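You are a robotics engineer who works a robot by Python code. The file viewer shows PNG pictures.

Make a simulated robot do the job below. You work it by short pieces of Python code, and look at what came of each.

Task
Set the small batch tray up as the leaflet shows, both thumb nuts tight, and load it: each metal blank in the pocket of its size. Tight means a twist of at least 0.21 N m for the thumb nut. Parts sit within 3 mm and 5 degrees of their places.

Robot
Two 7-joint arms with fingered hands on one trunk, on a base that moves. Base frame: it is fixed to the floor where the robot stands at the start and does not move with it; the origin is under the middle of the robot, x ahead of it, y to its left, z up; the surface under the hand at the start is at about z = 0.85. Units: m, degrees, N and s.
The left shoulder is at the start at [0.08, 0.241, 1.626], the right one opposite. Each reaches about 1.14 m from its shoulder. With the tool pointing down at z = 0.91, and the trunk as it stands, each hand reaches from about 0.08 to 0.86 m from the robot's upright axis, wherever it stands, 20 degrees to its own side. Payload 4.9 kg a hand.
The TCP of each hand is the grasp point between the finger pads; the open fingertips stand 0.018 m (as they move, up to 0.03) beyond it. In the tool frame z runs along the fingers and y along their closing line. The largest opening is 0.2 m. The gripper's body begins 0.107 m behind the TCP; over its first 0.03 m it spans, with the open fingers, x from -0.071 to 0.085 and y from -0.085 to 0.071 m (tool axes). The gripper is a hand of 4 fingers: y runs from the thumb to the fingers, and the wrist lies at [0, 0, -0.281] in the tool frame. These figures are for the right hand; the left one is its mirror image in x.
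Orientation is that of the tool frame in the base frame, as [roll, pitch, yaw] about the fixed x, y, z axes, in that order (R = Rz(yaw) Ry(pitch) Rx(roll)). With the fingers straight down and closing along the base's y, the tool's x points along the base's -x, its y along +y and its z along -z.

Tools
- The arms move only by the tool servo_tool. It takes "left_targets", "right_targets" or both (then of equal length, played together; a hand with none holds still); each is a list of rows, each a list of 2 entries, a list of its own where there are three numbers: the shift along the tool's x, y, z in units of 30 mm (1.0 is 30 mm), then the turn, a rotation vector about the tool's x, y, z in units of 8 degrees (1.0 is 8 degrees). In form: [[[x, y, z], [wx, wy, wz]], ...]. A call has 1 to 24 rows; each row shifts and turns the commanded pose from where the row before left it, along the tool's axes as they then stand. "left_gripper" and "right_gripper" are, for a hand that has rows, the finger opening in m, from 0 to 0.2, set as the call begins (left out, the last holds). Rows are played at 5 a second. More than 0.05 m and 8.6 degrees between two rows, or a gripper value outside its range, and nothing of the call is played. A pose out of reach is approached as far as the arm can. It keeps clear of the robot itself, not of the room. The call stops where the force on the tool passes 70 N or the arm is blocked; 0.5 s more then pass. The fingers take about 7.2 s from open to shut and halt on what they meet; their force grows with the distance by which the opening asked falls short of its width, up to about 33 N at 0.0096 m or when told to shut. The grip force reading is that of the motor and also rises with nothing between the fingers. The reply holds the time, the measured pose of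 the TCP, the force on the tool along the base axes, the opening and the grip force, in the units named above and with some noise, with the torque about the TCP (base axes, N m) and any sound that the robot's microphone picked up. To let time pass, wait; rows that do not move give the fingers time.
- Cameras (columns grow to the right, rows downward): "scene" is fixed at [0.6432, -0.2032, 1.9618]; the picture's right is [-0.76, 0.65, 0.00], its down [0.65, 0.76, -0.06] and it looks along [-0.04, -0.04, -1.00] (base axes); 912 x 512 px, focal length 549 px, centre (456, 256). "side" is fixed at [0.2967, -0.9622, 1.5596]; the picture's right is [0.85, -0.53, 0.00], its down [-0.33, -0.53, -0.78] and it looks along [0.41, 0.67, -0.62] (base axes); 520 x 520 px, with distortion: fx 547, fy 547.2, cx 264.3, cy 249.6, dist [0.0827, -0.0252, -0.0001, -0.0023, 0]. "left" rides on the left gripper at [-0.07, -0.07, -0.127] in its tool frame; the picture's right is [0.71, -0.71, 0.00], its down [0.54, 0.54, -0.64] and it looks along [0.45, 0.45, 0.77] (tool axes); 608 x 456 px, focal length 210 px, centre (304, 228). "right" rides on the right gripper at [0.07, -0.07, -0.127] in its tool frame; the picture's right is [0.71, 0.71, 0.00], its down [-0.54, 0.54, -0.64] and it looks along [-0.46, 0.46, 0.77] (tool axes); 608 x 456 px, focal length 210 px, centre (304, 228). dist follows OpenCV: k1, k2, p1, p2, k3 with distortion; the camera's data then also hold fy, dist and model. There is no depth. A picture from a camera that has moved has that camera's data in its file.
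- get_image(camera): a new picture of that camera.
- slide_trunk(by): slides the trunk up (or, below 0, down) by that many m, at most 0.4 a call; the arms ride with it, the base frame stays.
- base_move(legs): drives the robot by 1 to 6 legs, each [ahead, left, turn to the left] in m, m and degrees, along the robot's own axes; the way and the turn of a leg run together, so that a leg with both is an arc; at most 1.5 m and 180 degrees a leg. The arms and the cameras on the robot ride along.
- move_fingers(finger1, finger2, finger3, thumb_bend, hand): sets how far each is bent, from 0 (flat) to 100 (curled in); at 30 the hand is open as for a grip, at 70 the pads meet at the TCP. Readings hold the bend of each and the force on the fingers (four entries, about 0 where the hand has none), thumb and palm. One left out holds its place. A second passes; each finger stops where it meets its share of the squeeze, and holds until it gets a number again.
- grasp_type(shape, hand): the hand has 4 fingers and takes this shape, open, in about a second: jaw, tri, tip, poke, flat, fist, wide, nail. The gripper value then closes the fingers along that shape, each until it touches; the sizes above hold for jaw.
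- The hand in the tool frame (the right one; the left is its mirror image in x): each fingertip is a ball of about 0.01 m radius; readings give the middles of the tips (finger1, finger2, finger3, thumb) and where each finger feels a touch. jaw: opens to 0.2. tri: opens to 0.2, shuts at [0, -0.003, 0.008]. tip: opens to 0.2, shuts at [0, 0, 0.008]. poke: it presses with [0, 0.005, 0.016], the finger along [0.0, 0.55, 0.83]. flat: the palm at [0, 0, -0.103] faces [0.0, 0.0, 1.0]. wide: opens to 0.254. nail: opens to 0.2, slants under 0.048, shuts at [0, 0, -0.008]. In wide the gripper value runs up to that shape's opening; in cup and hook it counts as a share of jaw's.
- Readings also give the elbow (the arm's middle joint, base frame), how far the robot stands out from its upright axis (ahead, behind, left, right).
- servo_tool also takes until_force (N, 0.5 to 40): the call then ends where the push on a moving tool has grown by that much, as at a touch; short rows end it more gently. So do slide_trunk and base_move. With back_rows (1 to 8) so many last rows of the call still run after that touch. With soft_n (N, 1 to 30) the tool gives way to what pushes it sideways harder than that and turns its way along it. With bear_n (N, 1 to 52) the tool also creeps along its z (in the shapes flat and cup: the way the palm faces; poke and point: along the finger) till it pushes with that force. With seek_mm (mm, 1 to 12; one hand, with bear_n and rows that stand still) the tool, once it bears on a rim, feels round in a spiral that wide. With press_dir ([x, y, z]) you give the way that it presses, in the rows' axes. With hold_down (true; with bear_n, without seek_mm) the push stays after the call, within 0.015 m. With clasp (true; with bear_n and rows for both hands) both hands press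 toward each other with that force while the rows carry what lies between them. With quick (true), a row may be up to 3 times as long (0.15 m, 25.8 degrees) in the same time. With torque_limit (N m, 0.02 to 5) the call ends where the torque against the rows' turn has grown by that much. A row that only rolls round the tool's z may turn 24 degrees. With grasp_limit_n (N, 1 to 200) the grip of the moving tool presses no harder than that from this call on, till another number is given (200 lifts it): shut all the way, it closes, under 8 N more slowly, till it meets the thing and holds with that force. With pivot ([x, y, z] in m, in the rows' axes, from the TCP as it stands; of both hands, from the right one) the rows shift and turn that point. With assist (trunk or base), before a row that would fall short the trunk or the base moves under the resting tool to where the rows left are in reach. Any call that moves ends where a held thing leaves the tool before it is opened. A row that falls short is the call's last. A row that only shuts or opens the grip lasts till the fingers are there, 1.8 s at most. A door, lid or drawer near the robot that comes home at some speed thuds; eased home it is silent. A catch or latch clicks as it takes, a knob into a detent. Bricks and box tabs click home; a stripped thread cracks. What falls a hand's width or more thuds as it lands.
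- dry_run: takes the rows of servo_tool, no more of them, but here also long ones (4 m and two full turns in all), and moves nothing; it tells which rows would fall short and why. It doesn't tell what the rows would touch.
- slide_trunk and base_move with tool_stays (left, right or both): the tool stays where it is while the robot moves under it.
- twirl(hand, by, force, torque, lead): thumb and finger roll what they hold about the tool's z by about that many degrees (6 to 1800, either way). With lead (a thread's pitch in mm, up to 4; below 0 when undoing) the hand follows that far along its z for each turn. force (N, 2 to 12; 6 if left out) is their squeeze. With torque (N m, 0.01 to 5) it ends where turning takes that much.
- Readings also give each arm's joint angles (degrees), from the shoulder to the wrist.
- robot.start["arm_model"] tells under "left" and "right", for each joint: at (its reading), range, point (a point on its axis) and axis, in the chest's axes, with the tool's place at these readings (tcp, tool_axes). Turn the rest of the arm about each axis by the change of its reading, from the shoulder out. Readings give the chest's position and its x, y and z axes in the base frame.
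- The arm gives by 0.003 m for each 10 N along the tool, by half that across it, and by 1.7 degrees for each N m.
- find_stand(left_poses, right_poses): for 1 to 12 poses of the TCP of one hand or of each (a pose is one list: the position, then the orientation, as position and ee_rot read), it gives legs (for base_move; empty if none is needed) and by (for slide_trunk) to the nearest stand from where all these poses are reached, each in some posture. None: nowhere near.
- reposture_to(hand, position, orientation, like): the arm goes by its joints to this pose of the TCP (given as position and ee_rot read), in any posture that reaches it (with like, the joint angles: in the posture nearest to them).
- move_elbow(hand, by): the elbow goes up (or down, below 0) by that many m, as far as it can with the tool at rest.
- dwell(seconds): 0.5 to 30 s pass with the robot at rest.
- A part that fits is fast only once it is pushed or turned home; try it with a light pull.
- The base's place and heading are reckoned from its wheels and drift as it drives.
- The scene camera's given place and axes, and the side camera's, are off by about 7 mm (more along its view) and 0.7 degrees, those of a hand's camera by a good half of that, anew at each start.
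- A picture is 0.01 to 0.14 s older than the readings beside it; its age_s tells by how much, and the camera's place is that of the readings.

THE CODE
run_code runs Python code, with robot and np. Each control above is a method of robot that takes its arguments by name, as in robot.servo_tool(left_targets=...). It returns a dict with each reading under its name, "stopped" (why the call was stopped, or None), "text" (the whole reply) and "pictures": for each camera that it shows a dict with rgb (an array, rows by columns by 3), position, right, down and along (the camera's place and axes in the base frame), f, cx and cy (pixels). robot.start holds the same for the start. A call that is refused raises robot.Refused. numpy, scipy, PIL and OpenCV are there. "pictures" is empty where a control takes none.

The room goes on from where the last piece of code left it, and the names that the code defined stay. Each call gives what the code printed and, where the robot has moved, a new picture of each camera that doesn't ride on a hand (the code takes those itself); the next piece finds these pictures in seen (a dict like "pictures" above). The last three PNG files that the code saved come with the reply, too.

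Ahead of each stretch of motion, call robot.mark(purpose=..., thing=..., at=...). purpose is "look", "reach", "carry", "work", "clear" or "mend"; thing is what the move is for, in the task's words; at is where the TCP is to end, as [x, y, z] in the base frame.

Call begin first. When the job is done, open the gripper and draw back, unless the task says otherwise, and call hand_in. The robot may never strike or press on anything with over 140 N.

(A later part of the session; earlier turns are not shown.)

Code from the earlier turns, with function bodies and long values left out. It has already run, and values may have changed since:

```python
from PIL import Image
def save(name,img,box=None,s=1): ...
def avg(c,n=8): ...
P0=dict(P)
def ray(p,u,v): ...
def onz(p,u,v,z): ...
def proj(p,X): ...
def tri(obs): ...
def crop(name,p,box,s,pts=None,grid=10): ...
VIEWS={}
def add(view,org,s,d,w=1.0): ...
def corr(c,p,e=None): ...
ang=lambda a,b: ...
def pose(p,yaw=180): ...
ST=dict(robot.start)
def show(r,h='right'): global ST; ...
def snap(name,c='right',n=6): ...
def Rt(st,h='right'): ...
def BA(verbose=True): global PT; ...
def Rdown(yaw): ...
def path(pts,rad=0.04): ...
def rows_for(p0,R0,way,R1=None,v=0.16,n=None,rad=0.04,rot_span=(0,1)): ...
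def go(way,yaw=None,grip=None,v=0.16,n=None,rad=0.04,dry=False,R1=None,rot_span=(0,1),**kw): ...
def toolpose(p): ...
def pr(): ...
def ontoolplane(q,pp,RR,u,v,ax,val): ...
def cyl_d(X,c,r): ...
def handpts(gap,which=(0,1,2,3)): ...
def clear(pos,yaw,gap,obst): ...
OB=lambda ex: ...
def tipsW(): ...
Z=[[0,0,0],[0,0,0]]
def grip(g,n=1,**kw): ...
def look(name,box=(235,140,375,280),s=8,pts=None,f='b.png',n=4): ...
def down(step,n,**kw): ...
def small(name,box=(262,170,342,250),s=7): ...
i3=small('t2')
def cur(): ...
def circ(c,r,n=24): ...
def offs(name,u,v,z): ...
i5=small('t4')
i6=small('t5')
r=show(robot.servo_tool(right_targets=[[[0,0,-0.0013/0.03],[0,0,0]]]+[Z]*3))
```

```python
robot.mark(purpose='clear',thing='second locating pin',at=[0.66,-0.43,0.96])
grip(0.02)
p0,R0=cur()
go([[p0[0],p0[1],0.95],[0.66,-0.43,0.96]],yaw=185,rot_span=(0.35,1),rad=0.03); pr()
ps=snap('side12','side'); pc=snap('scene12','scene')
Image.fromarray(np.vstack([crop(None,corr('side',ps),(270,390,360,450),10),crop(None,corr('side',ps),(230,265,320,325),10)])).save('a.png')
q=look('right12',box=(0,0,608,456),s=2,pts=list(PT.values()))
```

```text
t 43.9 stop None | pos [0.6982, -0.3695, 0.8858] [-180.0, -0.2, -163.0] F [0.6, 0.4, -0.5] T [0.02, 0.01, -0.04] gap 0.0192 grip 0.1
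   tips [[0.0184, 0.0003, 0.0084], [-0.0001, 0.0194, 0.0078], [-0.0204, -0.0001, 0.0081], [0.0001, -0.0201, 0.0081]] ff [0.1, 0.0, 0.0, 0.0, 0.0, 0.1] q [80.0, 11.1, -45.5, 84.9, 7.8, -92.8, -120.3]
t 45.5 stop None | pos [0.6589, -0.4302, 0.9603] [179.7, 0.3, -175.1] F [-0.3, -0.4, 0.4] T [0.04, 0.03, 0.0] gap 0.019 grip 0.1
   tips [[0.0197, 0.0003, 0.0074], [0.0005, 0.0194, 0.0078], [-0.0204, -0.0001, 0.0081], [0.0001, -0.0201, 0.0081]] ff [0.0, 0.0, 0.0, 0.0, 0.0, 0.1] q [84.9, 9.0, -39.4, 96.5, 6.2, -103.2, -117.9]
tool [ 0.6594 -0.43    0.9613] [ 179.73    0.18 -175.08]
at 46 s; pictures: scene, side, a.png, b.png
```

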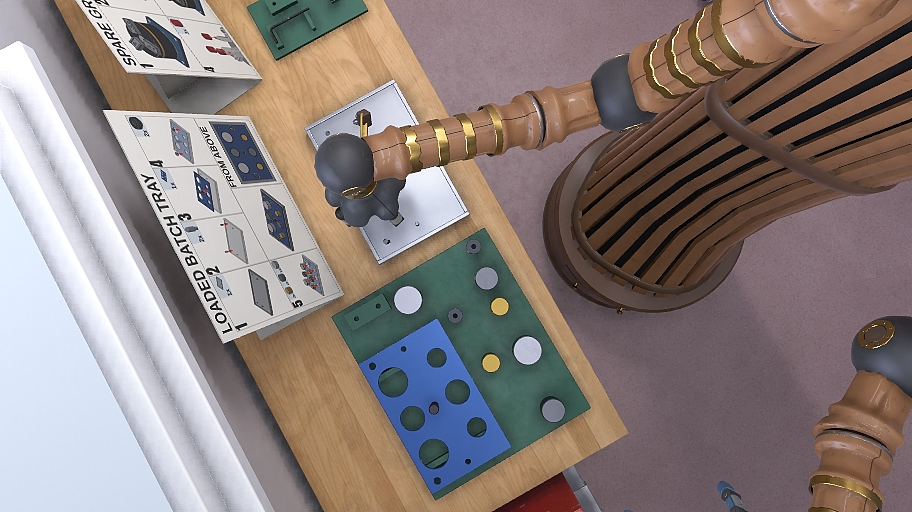

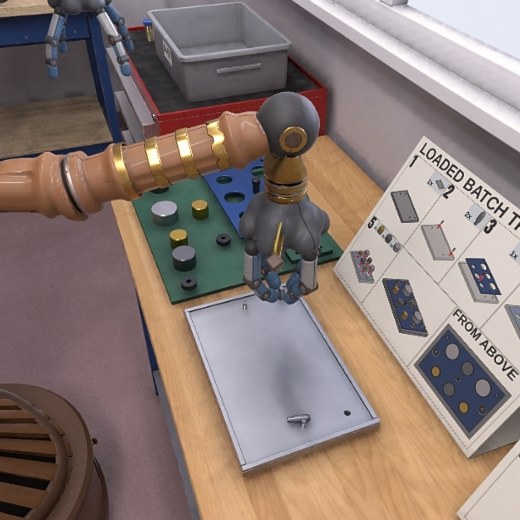

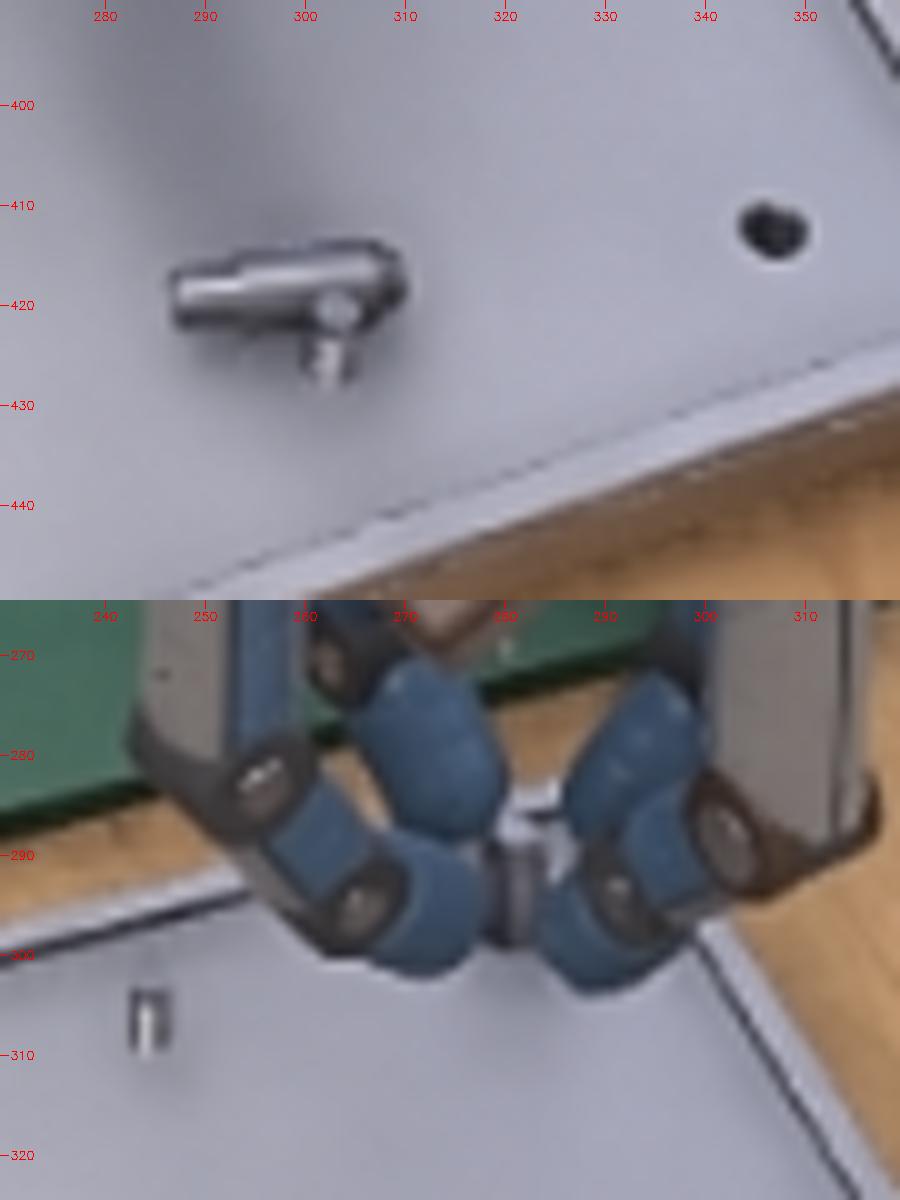

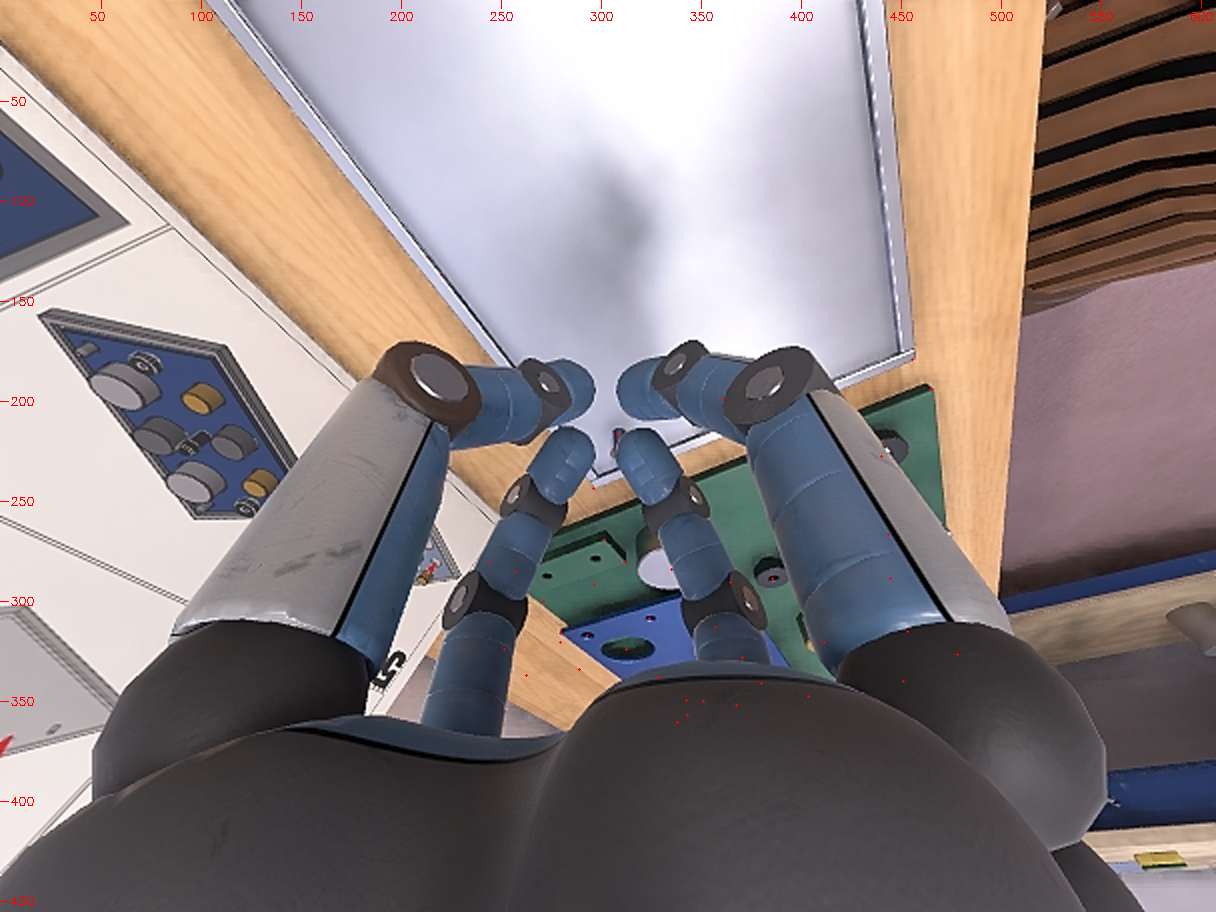

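```python
robot.mark(purpose='mend',thing='fallen locating pin',at=[0.577,-0.591,0.886])
r=show(robot.move_fingers(hand='right',finger1=60,finger2=63,thumb_bend=63,finger3=100)); print(r['right_bend'],r['right_shape'])
def two(name):
    ps=snap('s'+name,'side',3); q2=corr('side',ps); c=proj(q2,cur()[0])[0].astype(int)
    x0=int(np.clip(c[0]-75,0,370)); y0=int(np.clip(c[1]-90,0,380))
    crop('a.png',q2,(x0,y0,x0+150,y0+140),7,pts=proj(q2,tipsW()))
    return look(name,box=(0,0,608,456),s=2,pts=tipsW())
q=two('right13')
```

```text
t 46.8 stop None | pos [0.6589, -0.4302, 0.9602] [179.7, 0.2, -175.1] F [0.1, -0.3, 0.6] T [-0.01, 0.0, 0.0] gap 0.0225 grip 0.1
   tips [[0.0244, -0.0001, 0.0078], [0.0001, 0.0263, 0.0074], [-0.0043, -0.0002, 0.0005], [-0.0005, -0.0266, 0.0082]] ff [0.0, 0.0, 0.0, 0.1, 0.0, 0.0] q [84.8, 9.0, -39.4, 96.5, 6.1, -103.2, -117.9]
[64.0, 64.0, 74.0, 63.0] fingers
at 47 s; pictures: scene, side, a.png, b.png
```

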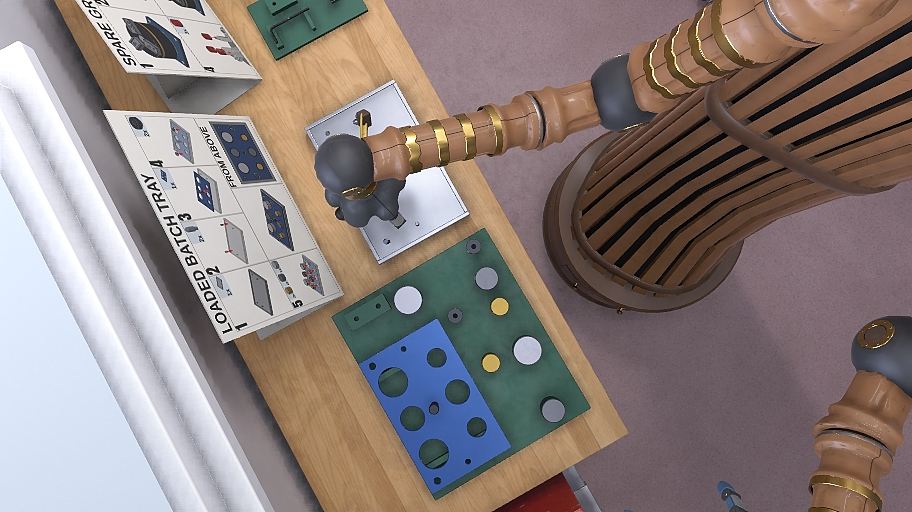

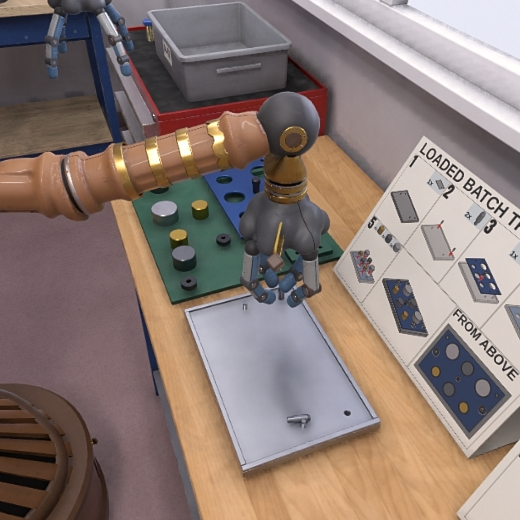

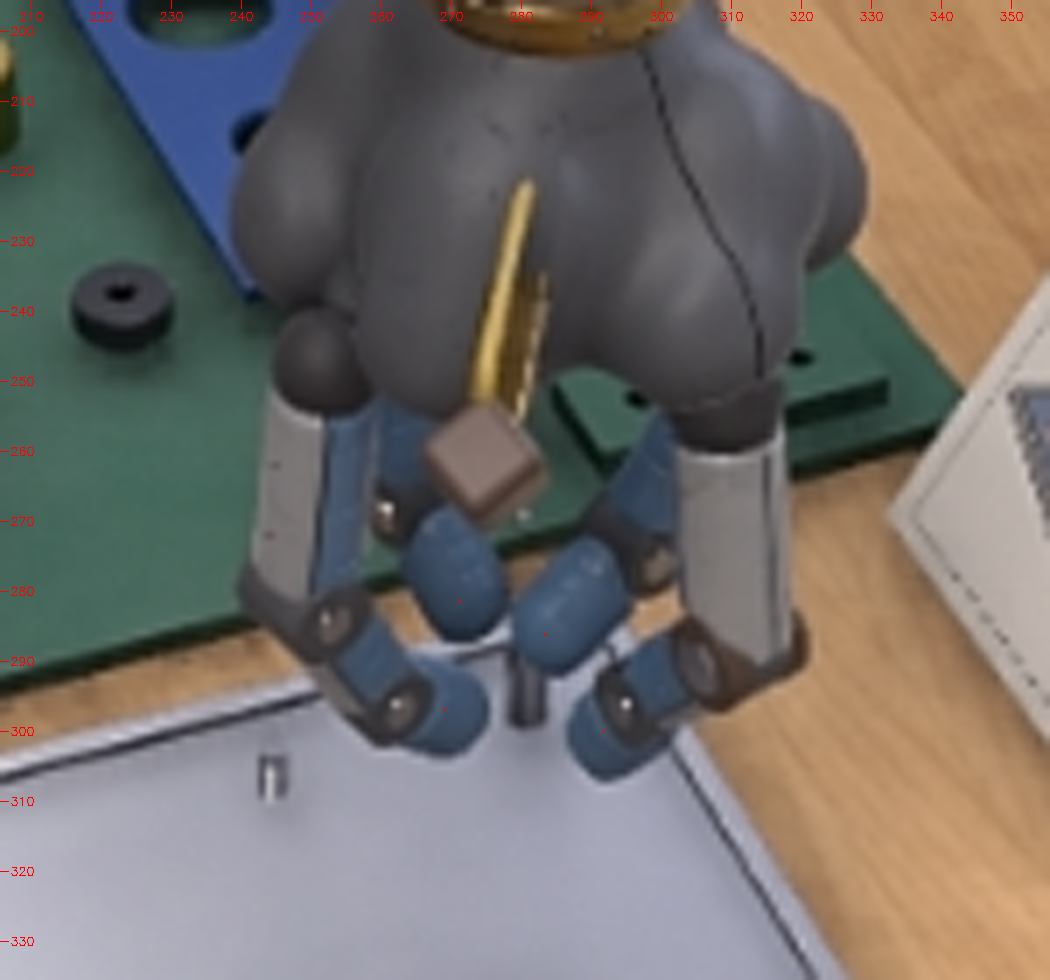

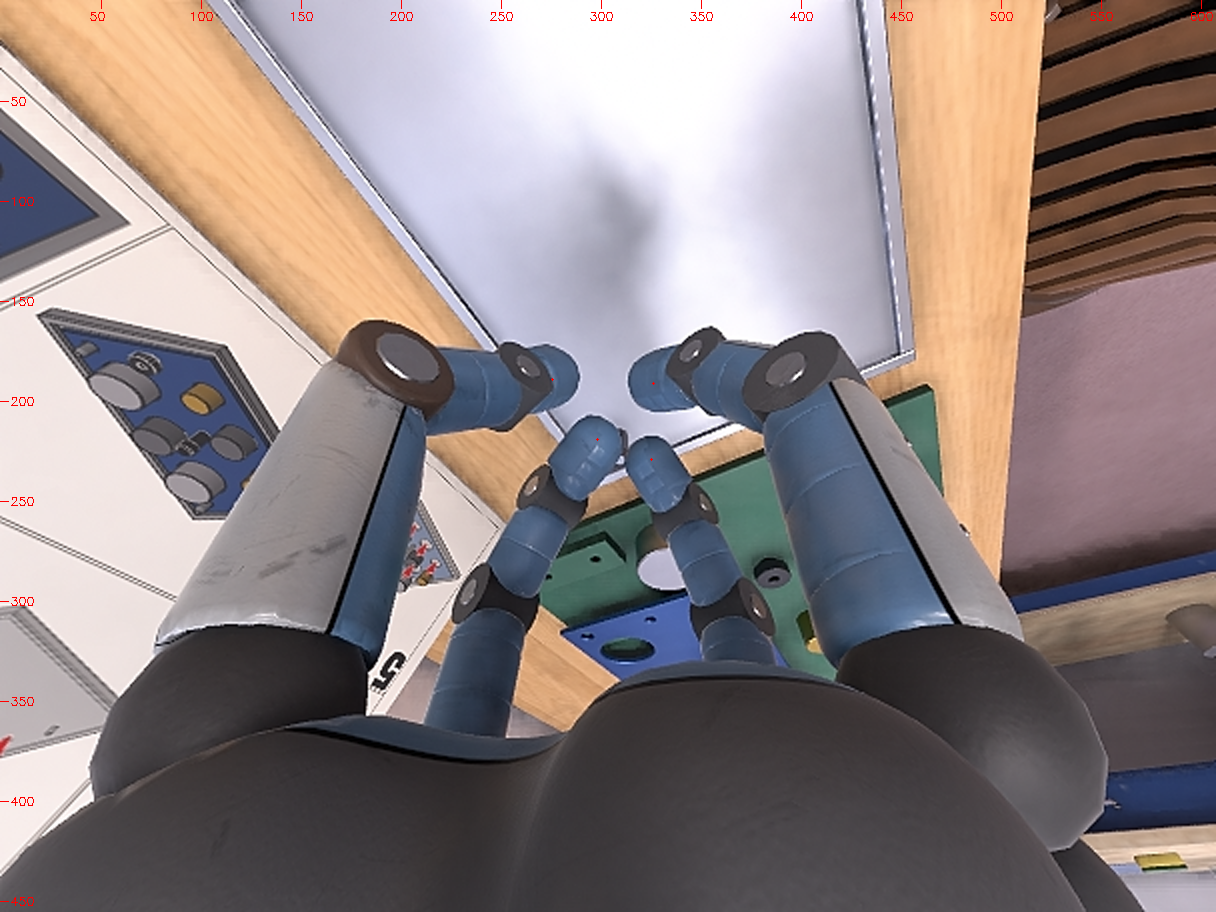

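```python
S=corr('scene',P0['scene']); D=corr('side',P0['side'])
e1=tri([(S,369,117.8),(D,286.3,419.3)])[0]; e2=tri([(S,352.5,121.8),(D,310,417.3)])[0]
u=(e2-e1); u[2]=0; u/=np.linalg.norm(u); G=e1+0.010*u; print(e1,e2,G)
go([[G[0],G[1],0.925]],yaw=153.7,n=16); pr(); print(ST['right_bend'],ST['right_shape'])
q=two('right14')
```

```text
[ 0.5676 -0.5871  0.8733] [ 0.5983 -0.6023  0.8733] [ 0.5765 -0.5916  0.8733]
t 50.6 stop None | pos [0.5739, -0.591, 0.9245] [179.9, 0.0, 153.6] F [-0.9, -0.5, -1.1] T [0.03, 0.01, 0.0] gap 0.0293 grip 0.2
   tips [[0.0341, -0.0002, 0.0075], [0.0004, 0.027, 0.0083], [0.0267, 0.0008, -0.0377], [-0.0005, -0.0266, 0.0082]] ff [0.0, 0.0, 0.0, 0.1, 0.0, 0.1] q [92.0, 12.4, -27.4, 86.3, 5.9, -97.1, -106.6]
tool [ 0.5749 -0.5906  0.9247] [179.94   0.01 153.66]
[60.0, 63.0, 92.0, 63.0] fingers
at 51 s; pictures: scene, side, a.png, b.png
```

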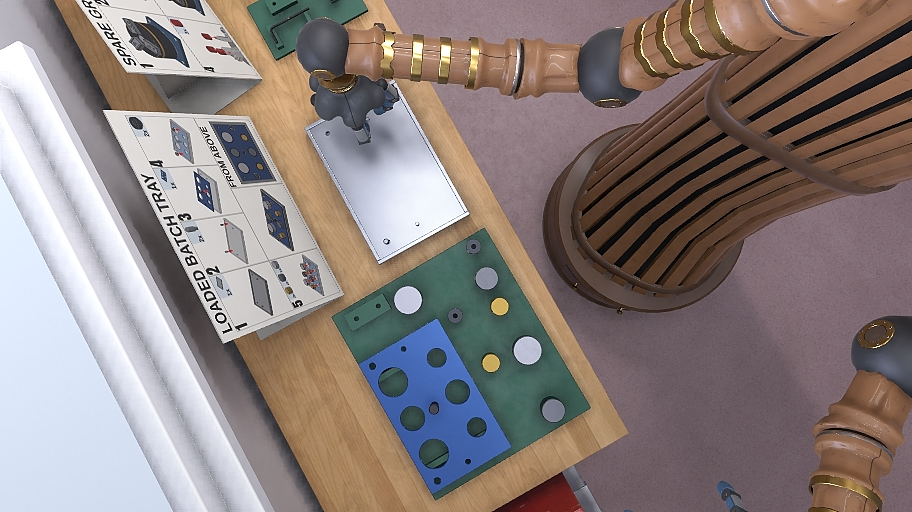

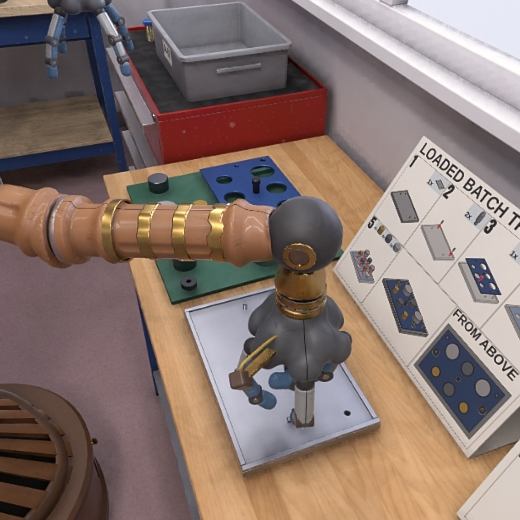

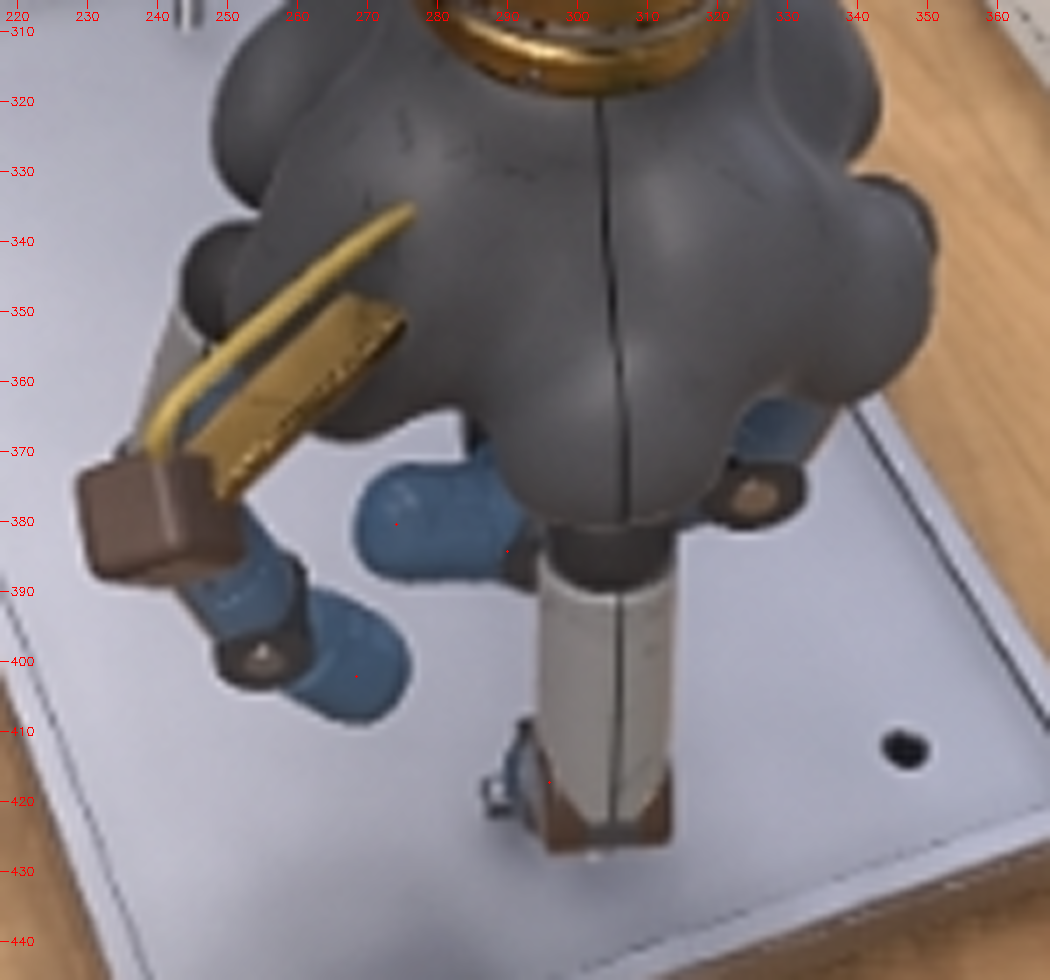

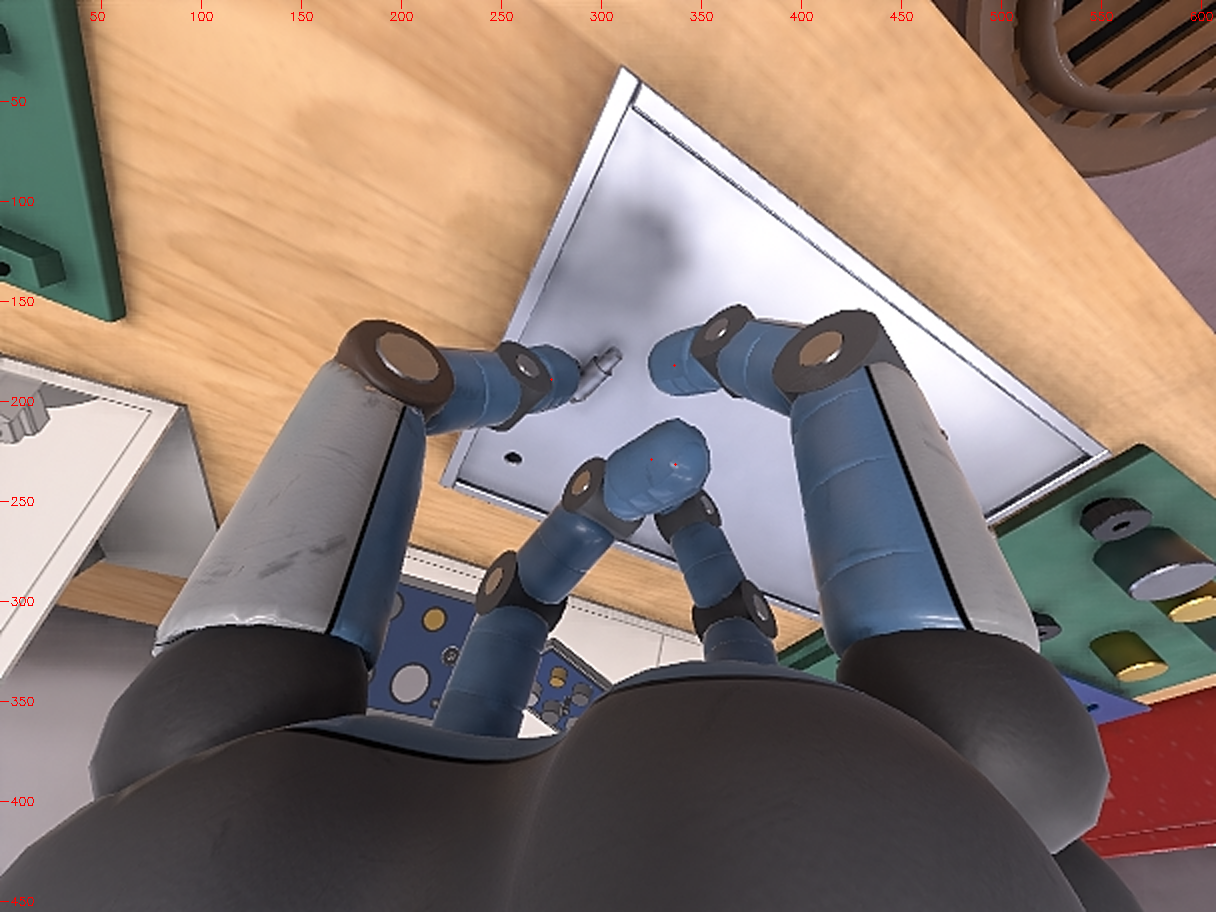

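```python
def pinmodel(a,u,n=10):
    u=np.array(u)/np.linalg.norm(u); v=np.cross(u,[0.1,0.2,1]); v/=np.linalg.norm(v); w=np.cross(u,v); out=[]
    for s,r in[(0,.004),(.009,.004),(.009,.006),(.029,.006),(.034,.0037)]:
        for t in np.linspace(0,2*np.pi,n,endpoint=False): out.append(a+s*u+r*(np.cos(t)*v+np.sin(t)*w))
    return np.array(out)
ZF=0.866
a=e1.copy(); a[2]=ZF+0.006
crop('a.png',q,(245,155,335,240),13,pts=proj(q,np.r_[pinmodel(a,u),circ(PT['hole2'],0.005),circ(PT['stud2'],0.003)]))
```

```text
at 51 s; pictures: a.png
```

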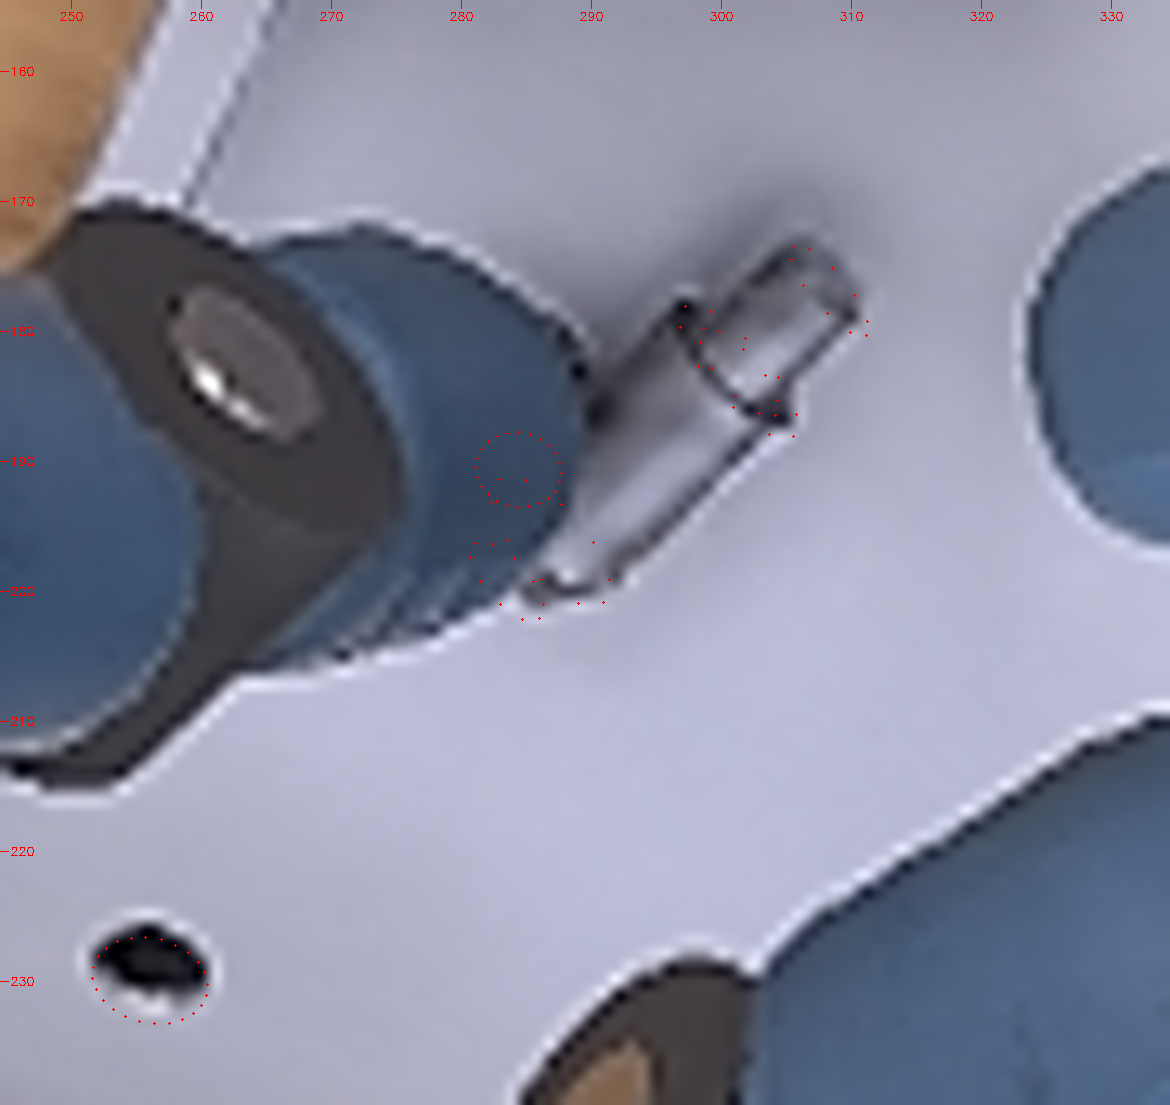

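```python
d=offs('right14',301.3,182.7,ZF+0.006)+0.0008*u; p0,R0=cur(); T=p0+d; print(d,T)
go([[T[0],T[1],0.90],[T[0],T[1],0.890]],yaw=153.7,n=7,grasp_limit_n=4); pr()
r=down(0.0008,9,until_force=2.0); pr(); print(r.get('right_touch'),r['right_bend'],r['right_shape'])
pp,RR=cur(); tp=toolpose(robot.get_image(camera='right')['pictures']['right'])[0]
q=look('right15',pts=np.r_[tipsW(),[[tp[0],tp[1],ZF+0.006]]])
```

```text
[ 0.0002 -0.0013 -0.053 ] [ 0.575  -0.592   0.8718]
t 52.5 stop None | pos [0.5756, -0.592, 0.8916] [179.9, 0.0, 153.6] F [-0.2, 0.0, 0.5] T [0.03, 0.02, 0.0] gap 0.0293 grip 0.1
   tips [[0.0341, -0.0002, 0.0075], [0.0004, 0.027, 0.0083], [0.0258, -0.0009, -0.0473], [-0.0005, -0.0266, 0.0082]] ff [0.0, 0.0, 0.1, 0.0, 0.1, 0.0] q [91.3, 12.5, -27.0, 81.3, 5.9, -92.3, -106.8]
tool [ 0.5757 -0.5921  0.8909] [179.95  -0.1  153.65]
t 54.7 stop stopped in row 8 (right hand): the force on the tool changed by as much as was asked; the commanded pose now lies on the row's line, as far along as the tool got | pos [0.5781, -0.5919, 0.886] [179.9, 0.0, 153.6] F [-0.4, -0.6, -0.4] T [0.01, -0.02, -0.02] gap 0.0286 grip 0.1
   tips [[0.0341, -0.0002, 0.0075], [0.0004, 0.027, 0.0083], [0.0274, 0.0, -0.0527], [-0.0006, -0.0258, 0.0078]] ff [0.1, 0.0, 0.0, 0.0, 0.0, 0.0] q [91.1, 12.8, -27.0, 80.3, 5.9, -91.5, -106.7]
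tool [ 0.5779 -0.5912  0.8855] [179.94  -0.05 153.64]
None [60.0, 63.0, 98.0, 63.0] fingers
at 55 s; pictures: scene, side, b.png
```

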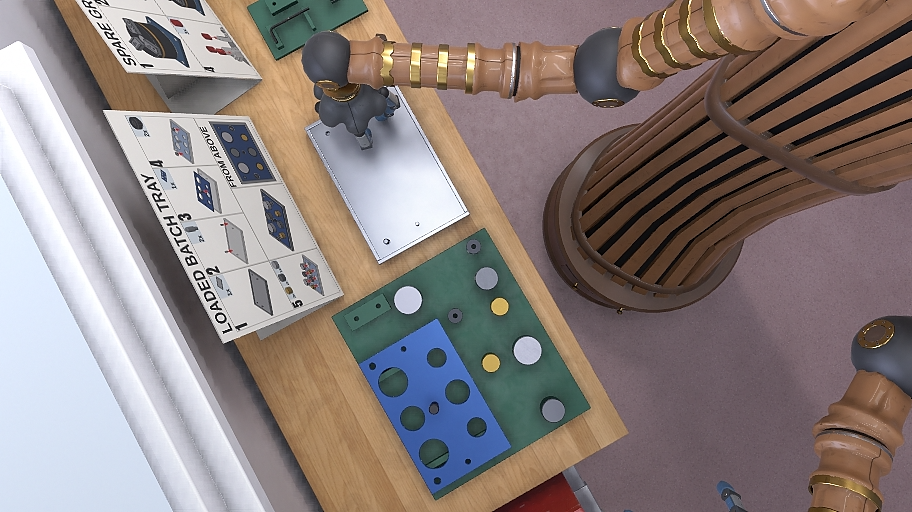

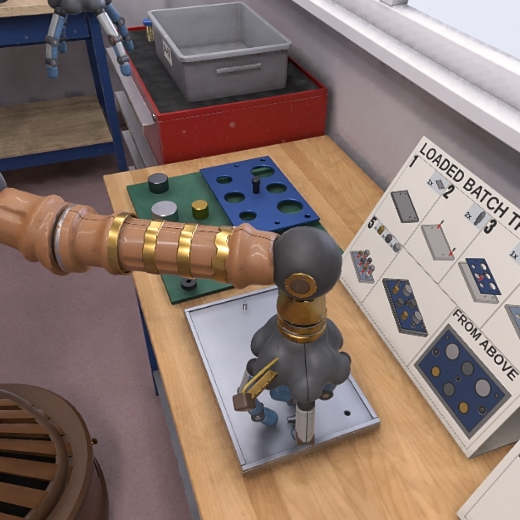

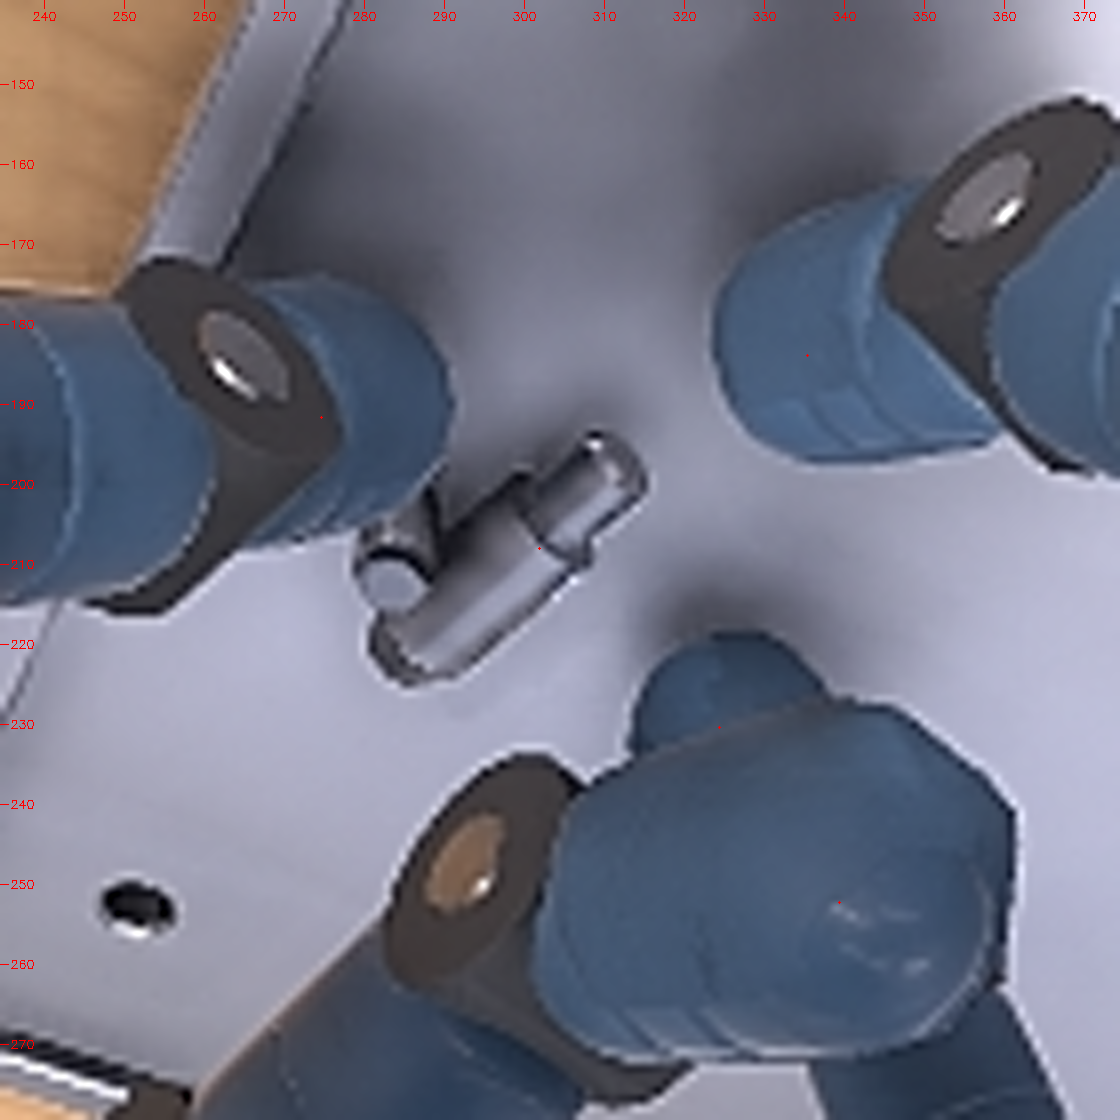

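```python
def c2p(X,Y,org=(235,140),s=8): return org[0]+X/s-.5,org[1]+Y/s-.5
def intool(name,uv,z):
    p=VIEWS[name][1]; t,R=toolpose(p); return R.T@(onz(corr('right',p),*uv,z)-t)
print('shoulder',intool('right15',c2p(553,520),ZF+0.006),'end',intool('right15',c2p(618,462),ZF+0.006),'stud',intool('right15',c2p(392,582),0.880),'hole',intool('right15',c2p(139,908),ZF))
print(offs('right15',*c2p(392,582),0.880)+cur()[0],offs('right15',*c2p(139,908),ZF)+cur()[0])
add('right15',(235,140),8,dict(stud2=(392,582),hole2=(139,908)))
add('right14',(245,155),13,dict(hole2=(150,968)))
add('right11',(260,130),7,dict(stud1=(917,345)))
```

```text
shoulder [ 0.0033 -0.0013  0.0129] end [ 0.0123 -0.0016  0.0129] stud [-0.0087 -0.0108  0.0049] hole [-0.076   0.0061  0.0188]
[ 0.5809 -0.6048  0.8805] [ 0.6487 -0.6194  0.8665]
at 55 s; pictures: none, as the robot has not moved
```

```python
def trow(d,w=(0,0,0)): return [(np.array(d,float)/0.03).tolist(),(np.array(w,float)/8).tolist()]
r=show(robot.servo_tool(right_targets=[trow([0.0016,-0.0006,-0.0003]),trow([0.0016,-0.0006,0])])); pr()
q=look('right16',f='a.png')
r=show(robot.move_fingers(hand='right',finger2=70,thumb_bend=70)); print(r.get('right_touch'),r['right_bend'])
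r=show(robot.dwell(seconds=1.0)); print(r.get('right_touch'),r['right_bend'])
q=look('right17',pts=tipsW())
```

```text
t 55.6 stop None | pos [0.5726, -0.5931, 0.8868] [179.9, 0.0, 153.6] F [0.7, 0.3, -0.7] T [0.05, 0.04, -0.01] gap 0.0291 grip 0.2
   tips [[0.0341, -0.0002, 0.0075], [0.0004, 0.027, 0.0083], [0.026, 0.0005, -0.0547], [0.0001, -0.0274, 0.0077]] ff [0.1, 0.0, 0.1, 0.0, 0.0, 0.0] q [91.4, 12.3, -26.8, 80.8, 5.7, -91.7, -107.2]
tool [ 0.5729 -0.593   0.8864] [179.94  -0.02 153.61]
t 56.9 stop None | pos [0.572, -0.5929, 0.8879] [-179.7, 0.1, 153.8] F [-0.6, -1.6, 4.2] T [-0.13, 0.03, 0.01] gap 0.0274 grip 1.9
   tips [[0.0341, -0.0002, 0.0075], [-0.0005, 0.0221, 0.0079], [0.0263, 0.0, -0.0561], [0.0006, -0.0237, 0.0103]] ff [0.0, 0.1, 0.1, 0.0, 4.0, 0.1] q [91.4, 12.4, -26.9, 81.0, 5.5, -91.8, -107.1]
[None, None, None, [0.0001, -0.026, 0.0217]] [60.0, 65.0, 100.0, 66.0]
t 57.9 stop None | pos [0.5722, -0.5928, 0.8878] [-179.7, 0.0, 153.8] F [-0.6, -1.5, 4.9] T [-0.12, 0.08, -0.02] gap 0.0272 grip 2.0
   tips [[0.0341, -0.0002, 0.0075], [0.0004, 0.0166, 0.0072], [0.0263, 0.0, -0.0561], [0.0006, -0.0237, 0.0103]] ff [0.1, 0.0, 0.1, 0.1, 3.8, 0.0] q [91.4, 12.4, -26.9, 81.0, 5.5, -91.8, -107.1]
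[None, None, None, [0.0004, -0.0257, 0.0222]] [60.0, 67.0, 100.0, 66.0]
at 58 s; pictures: scene, side, a.png, b.png
```

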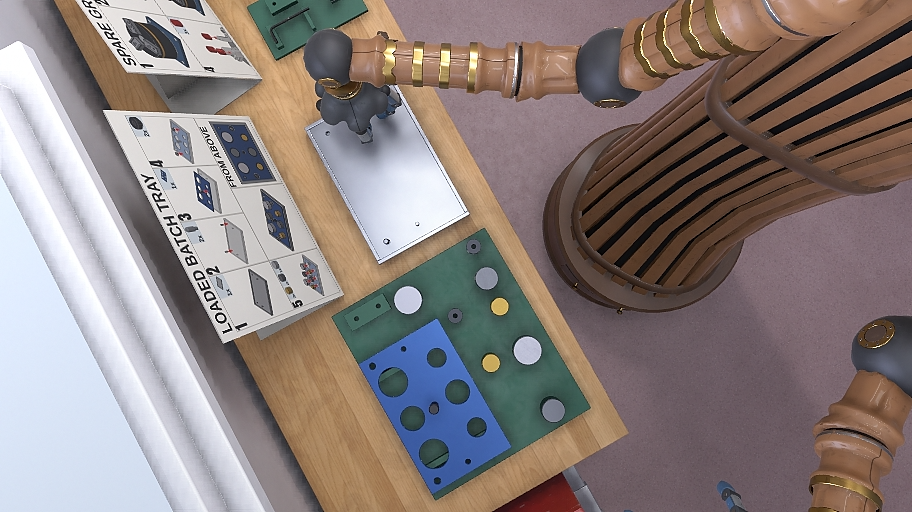

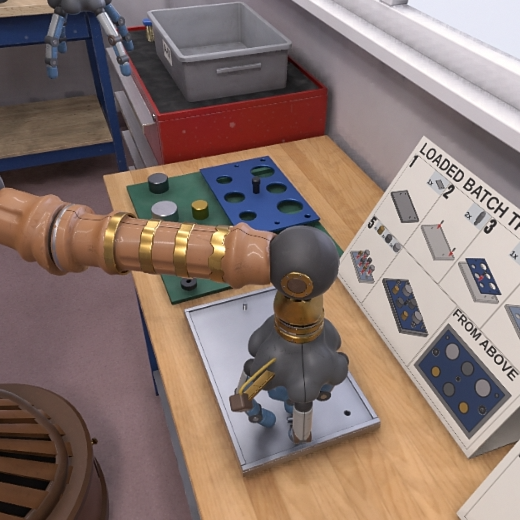

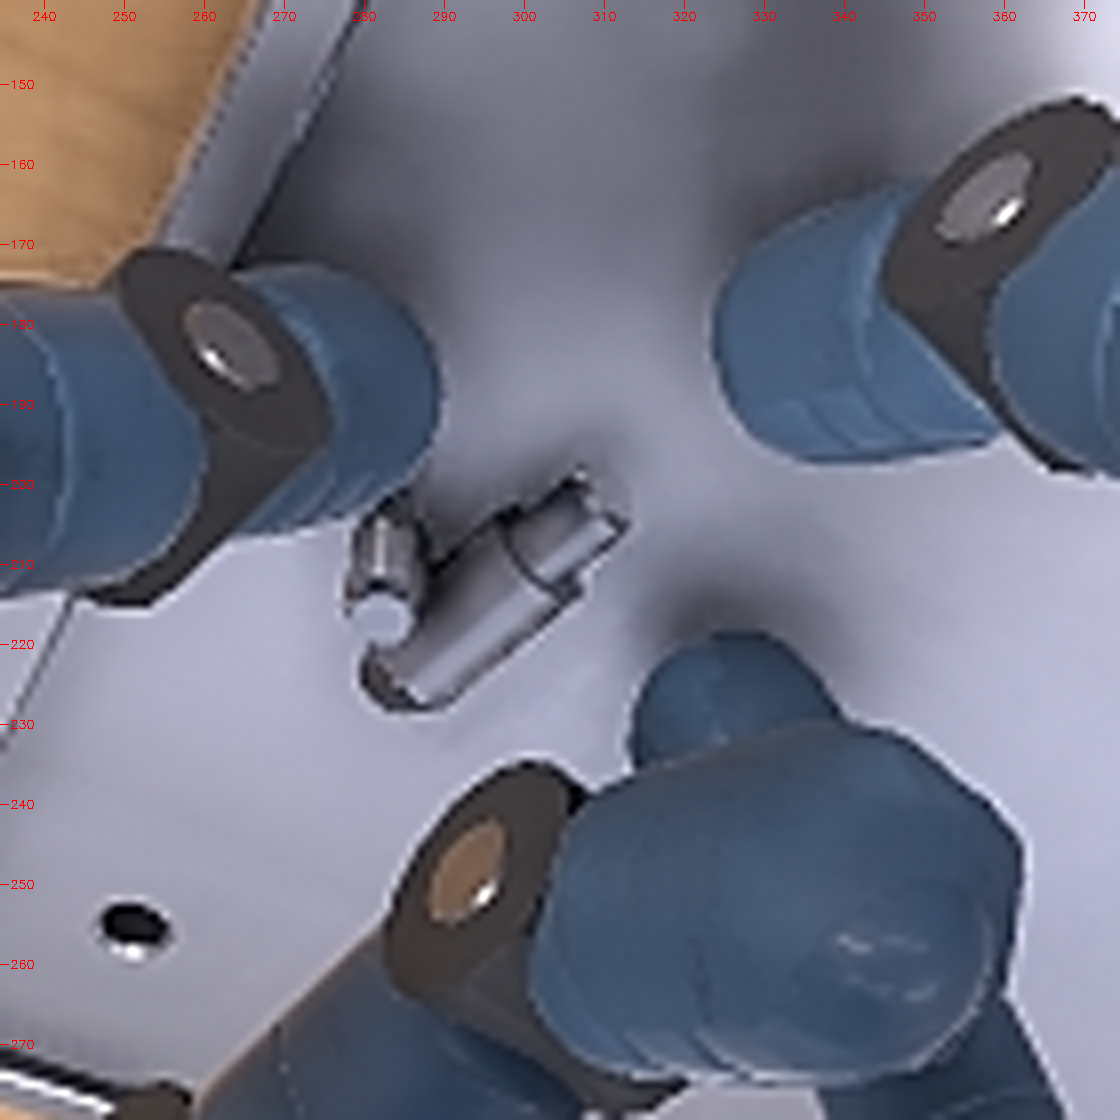

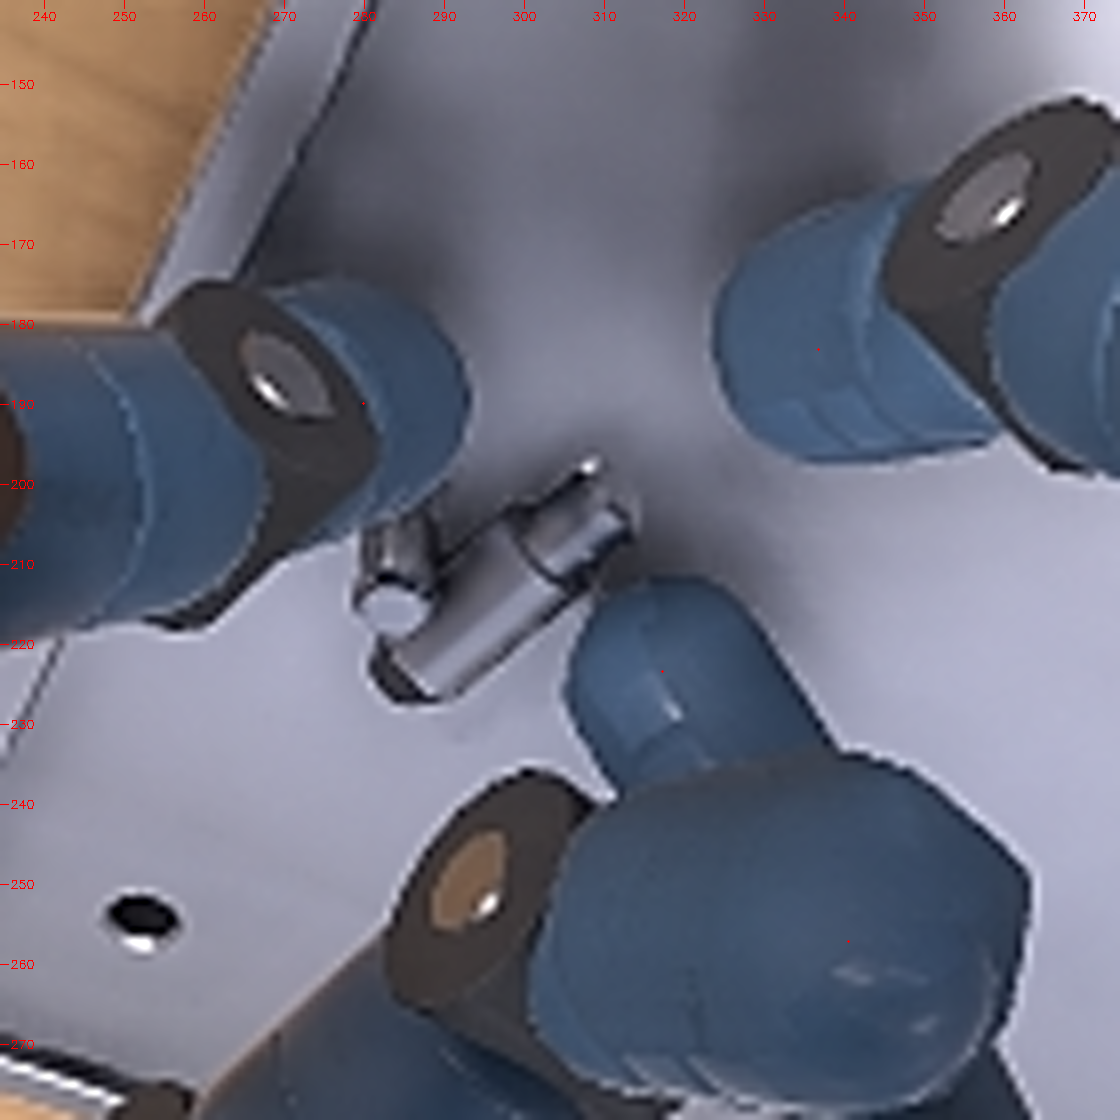

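```python
r=show(robot.servo_tool(right_targets=[trow([0,0,-0.0025])]))
r=show(robot.move_fingers(hand='right',finger2=67.5,thumb_bend=67.5)); print(r.get('right_touch'),r['right_bend'])
r=show(robot.dwell(seconds=1.0)); print(r.get('right_touch'),r['right_bend'])
q=look('right18',pts=tipsW())
```

```text
t 58.8 stop None | pos [0.5732, -0.5927, 0.8884] [179.9, 0.0, 153.8] F [0.4, -0.3, 0.0] T [0.0, 0.01, -0.03] gap 0.0272 grip 0.0
   tips [[0.0341, -0.0002, 0.0075], [-0.0007, 0.0129, 0.0093], [0.0263, 0.0, -0.0561], [0.0006, -0.0237, 0.0103]] ff [0.0, 0.0, 0.0, 0.1, 0.1, 0.0] q [91.4, 12.3, -26.8, 81.3, 5.7, -92.1, -107.1]
t 59.9 stop None | pos [0.5732, -0.593, 0.8885] [179.9, 0.0, 153.8] F [0.5, 0.1, -0.4] T [0.0, -0.02, 0.0] gap 0.0243 grip 0.0
   tips [[0.0341, -0.0002, 0.0075], [-0.0007, 0.0174, 0.0079], [0.0263, 0.0, -0.0561], [-0.0001, -0.0163, 0.0081]] ff [0.0, 0.1, 0.0, 0.0, 0.0, 0.1] q [91.4, 12.3, -26.8, 81.3, 5.7, -92.1, -107.1]
None [60.0, 67.0, 100.0, 67.0]
t 60.9 stop None | pos [0.5732, -0.593, 0.8885] [179.9, 0.0, 153.8] F [0.3, 0.4, 0.9] T [0.02, 0.01, 0.01] gap 0.0243 grip 0.1
   tips [[0.0341, -0.0002, 0.0075], [-0.0007, 0.0174, 0.0079], [0.0263, 0.0, -0.0561], [-0.0001, -0.0163, 0.0081]] ff [0.0, 0.0, 0.1, 0.0, 0.1, 0.0] q [91.4, 12.3, -26.8, 81.3, 5.7, -92.1, -107.1]
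None [60.0, 67.0, 100.0, 67.0]
at 61 s; pictures: scene, side, b.png
```

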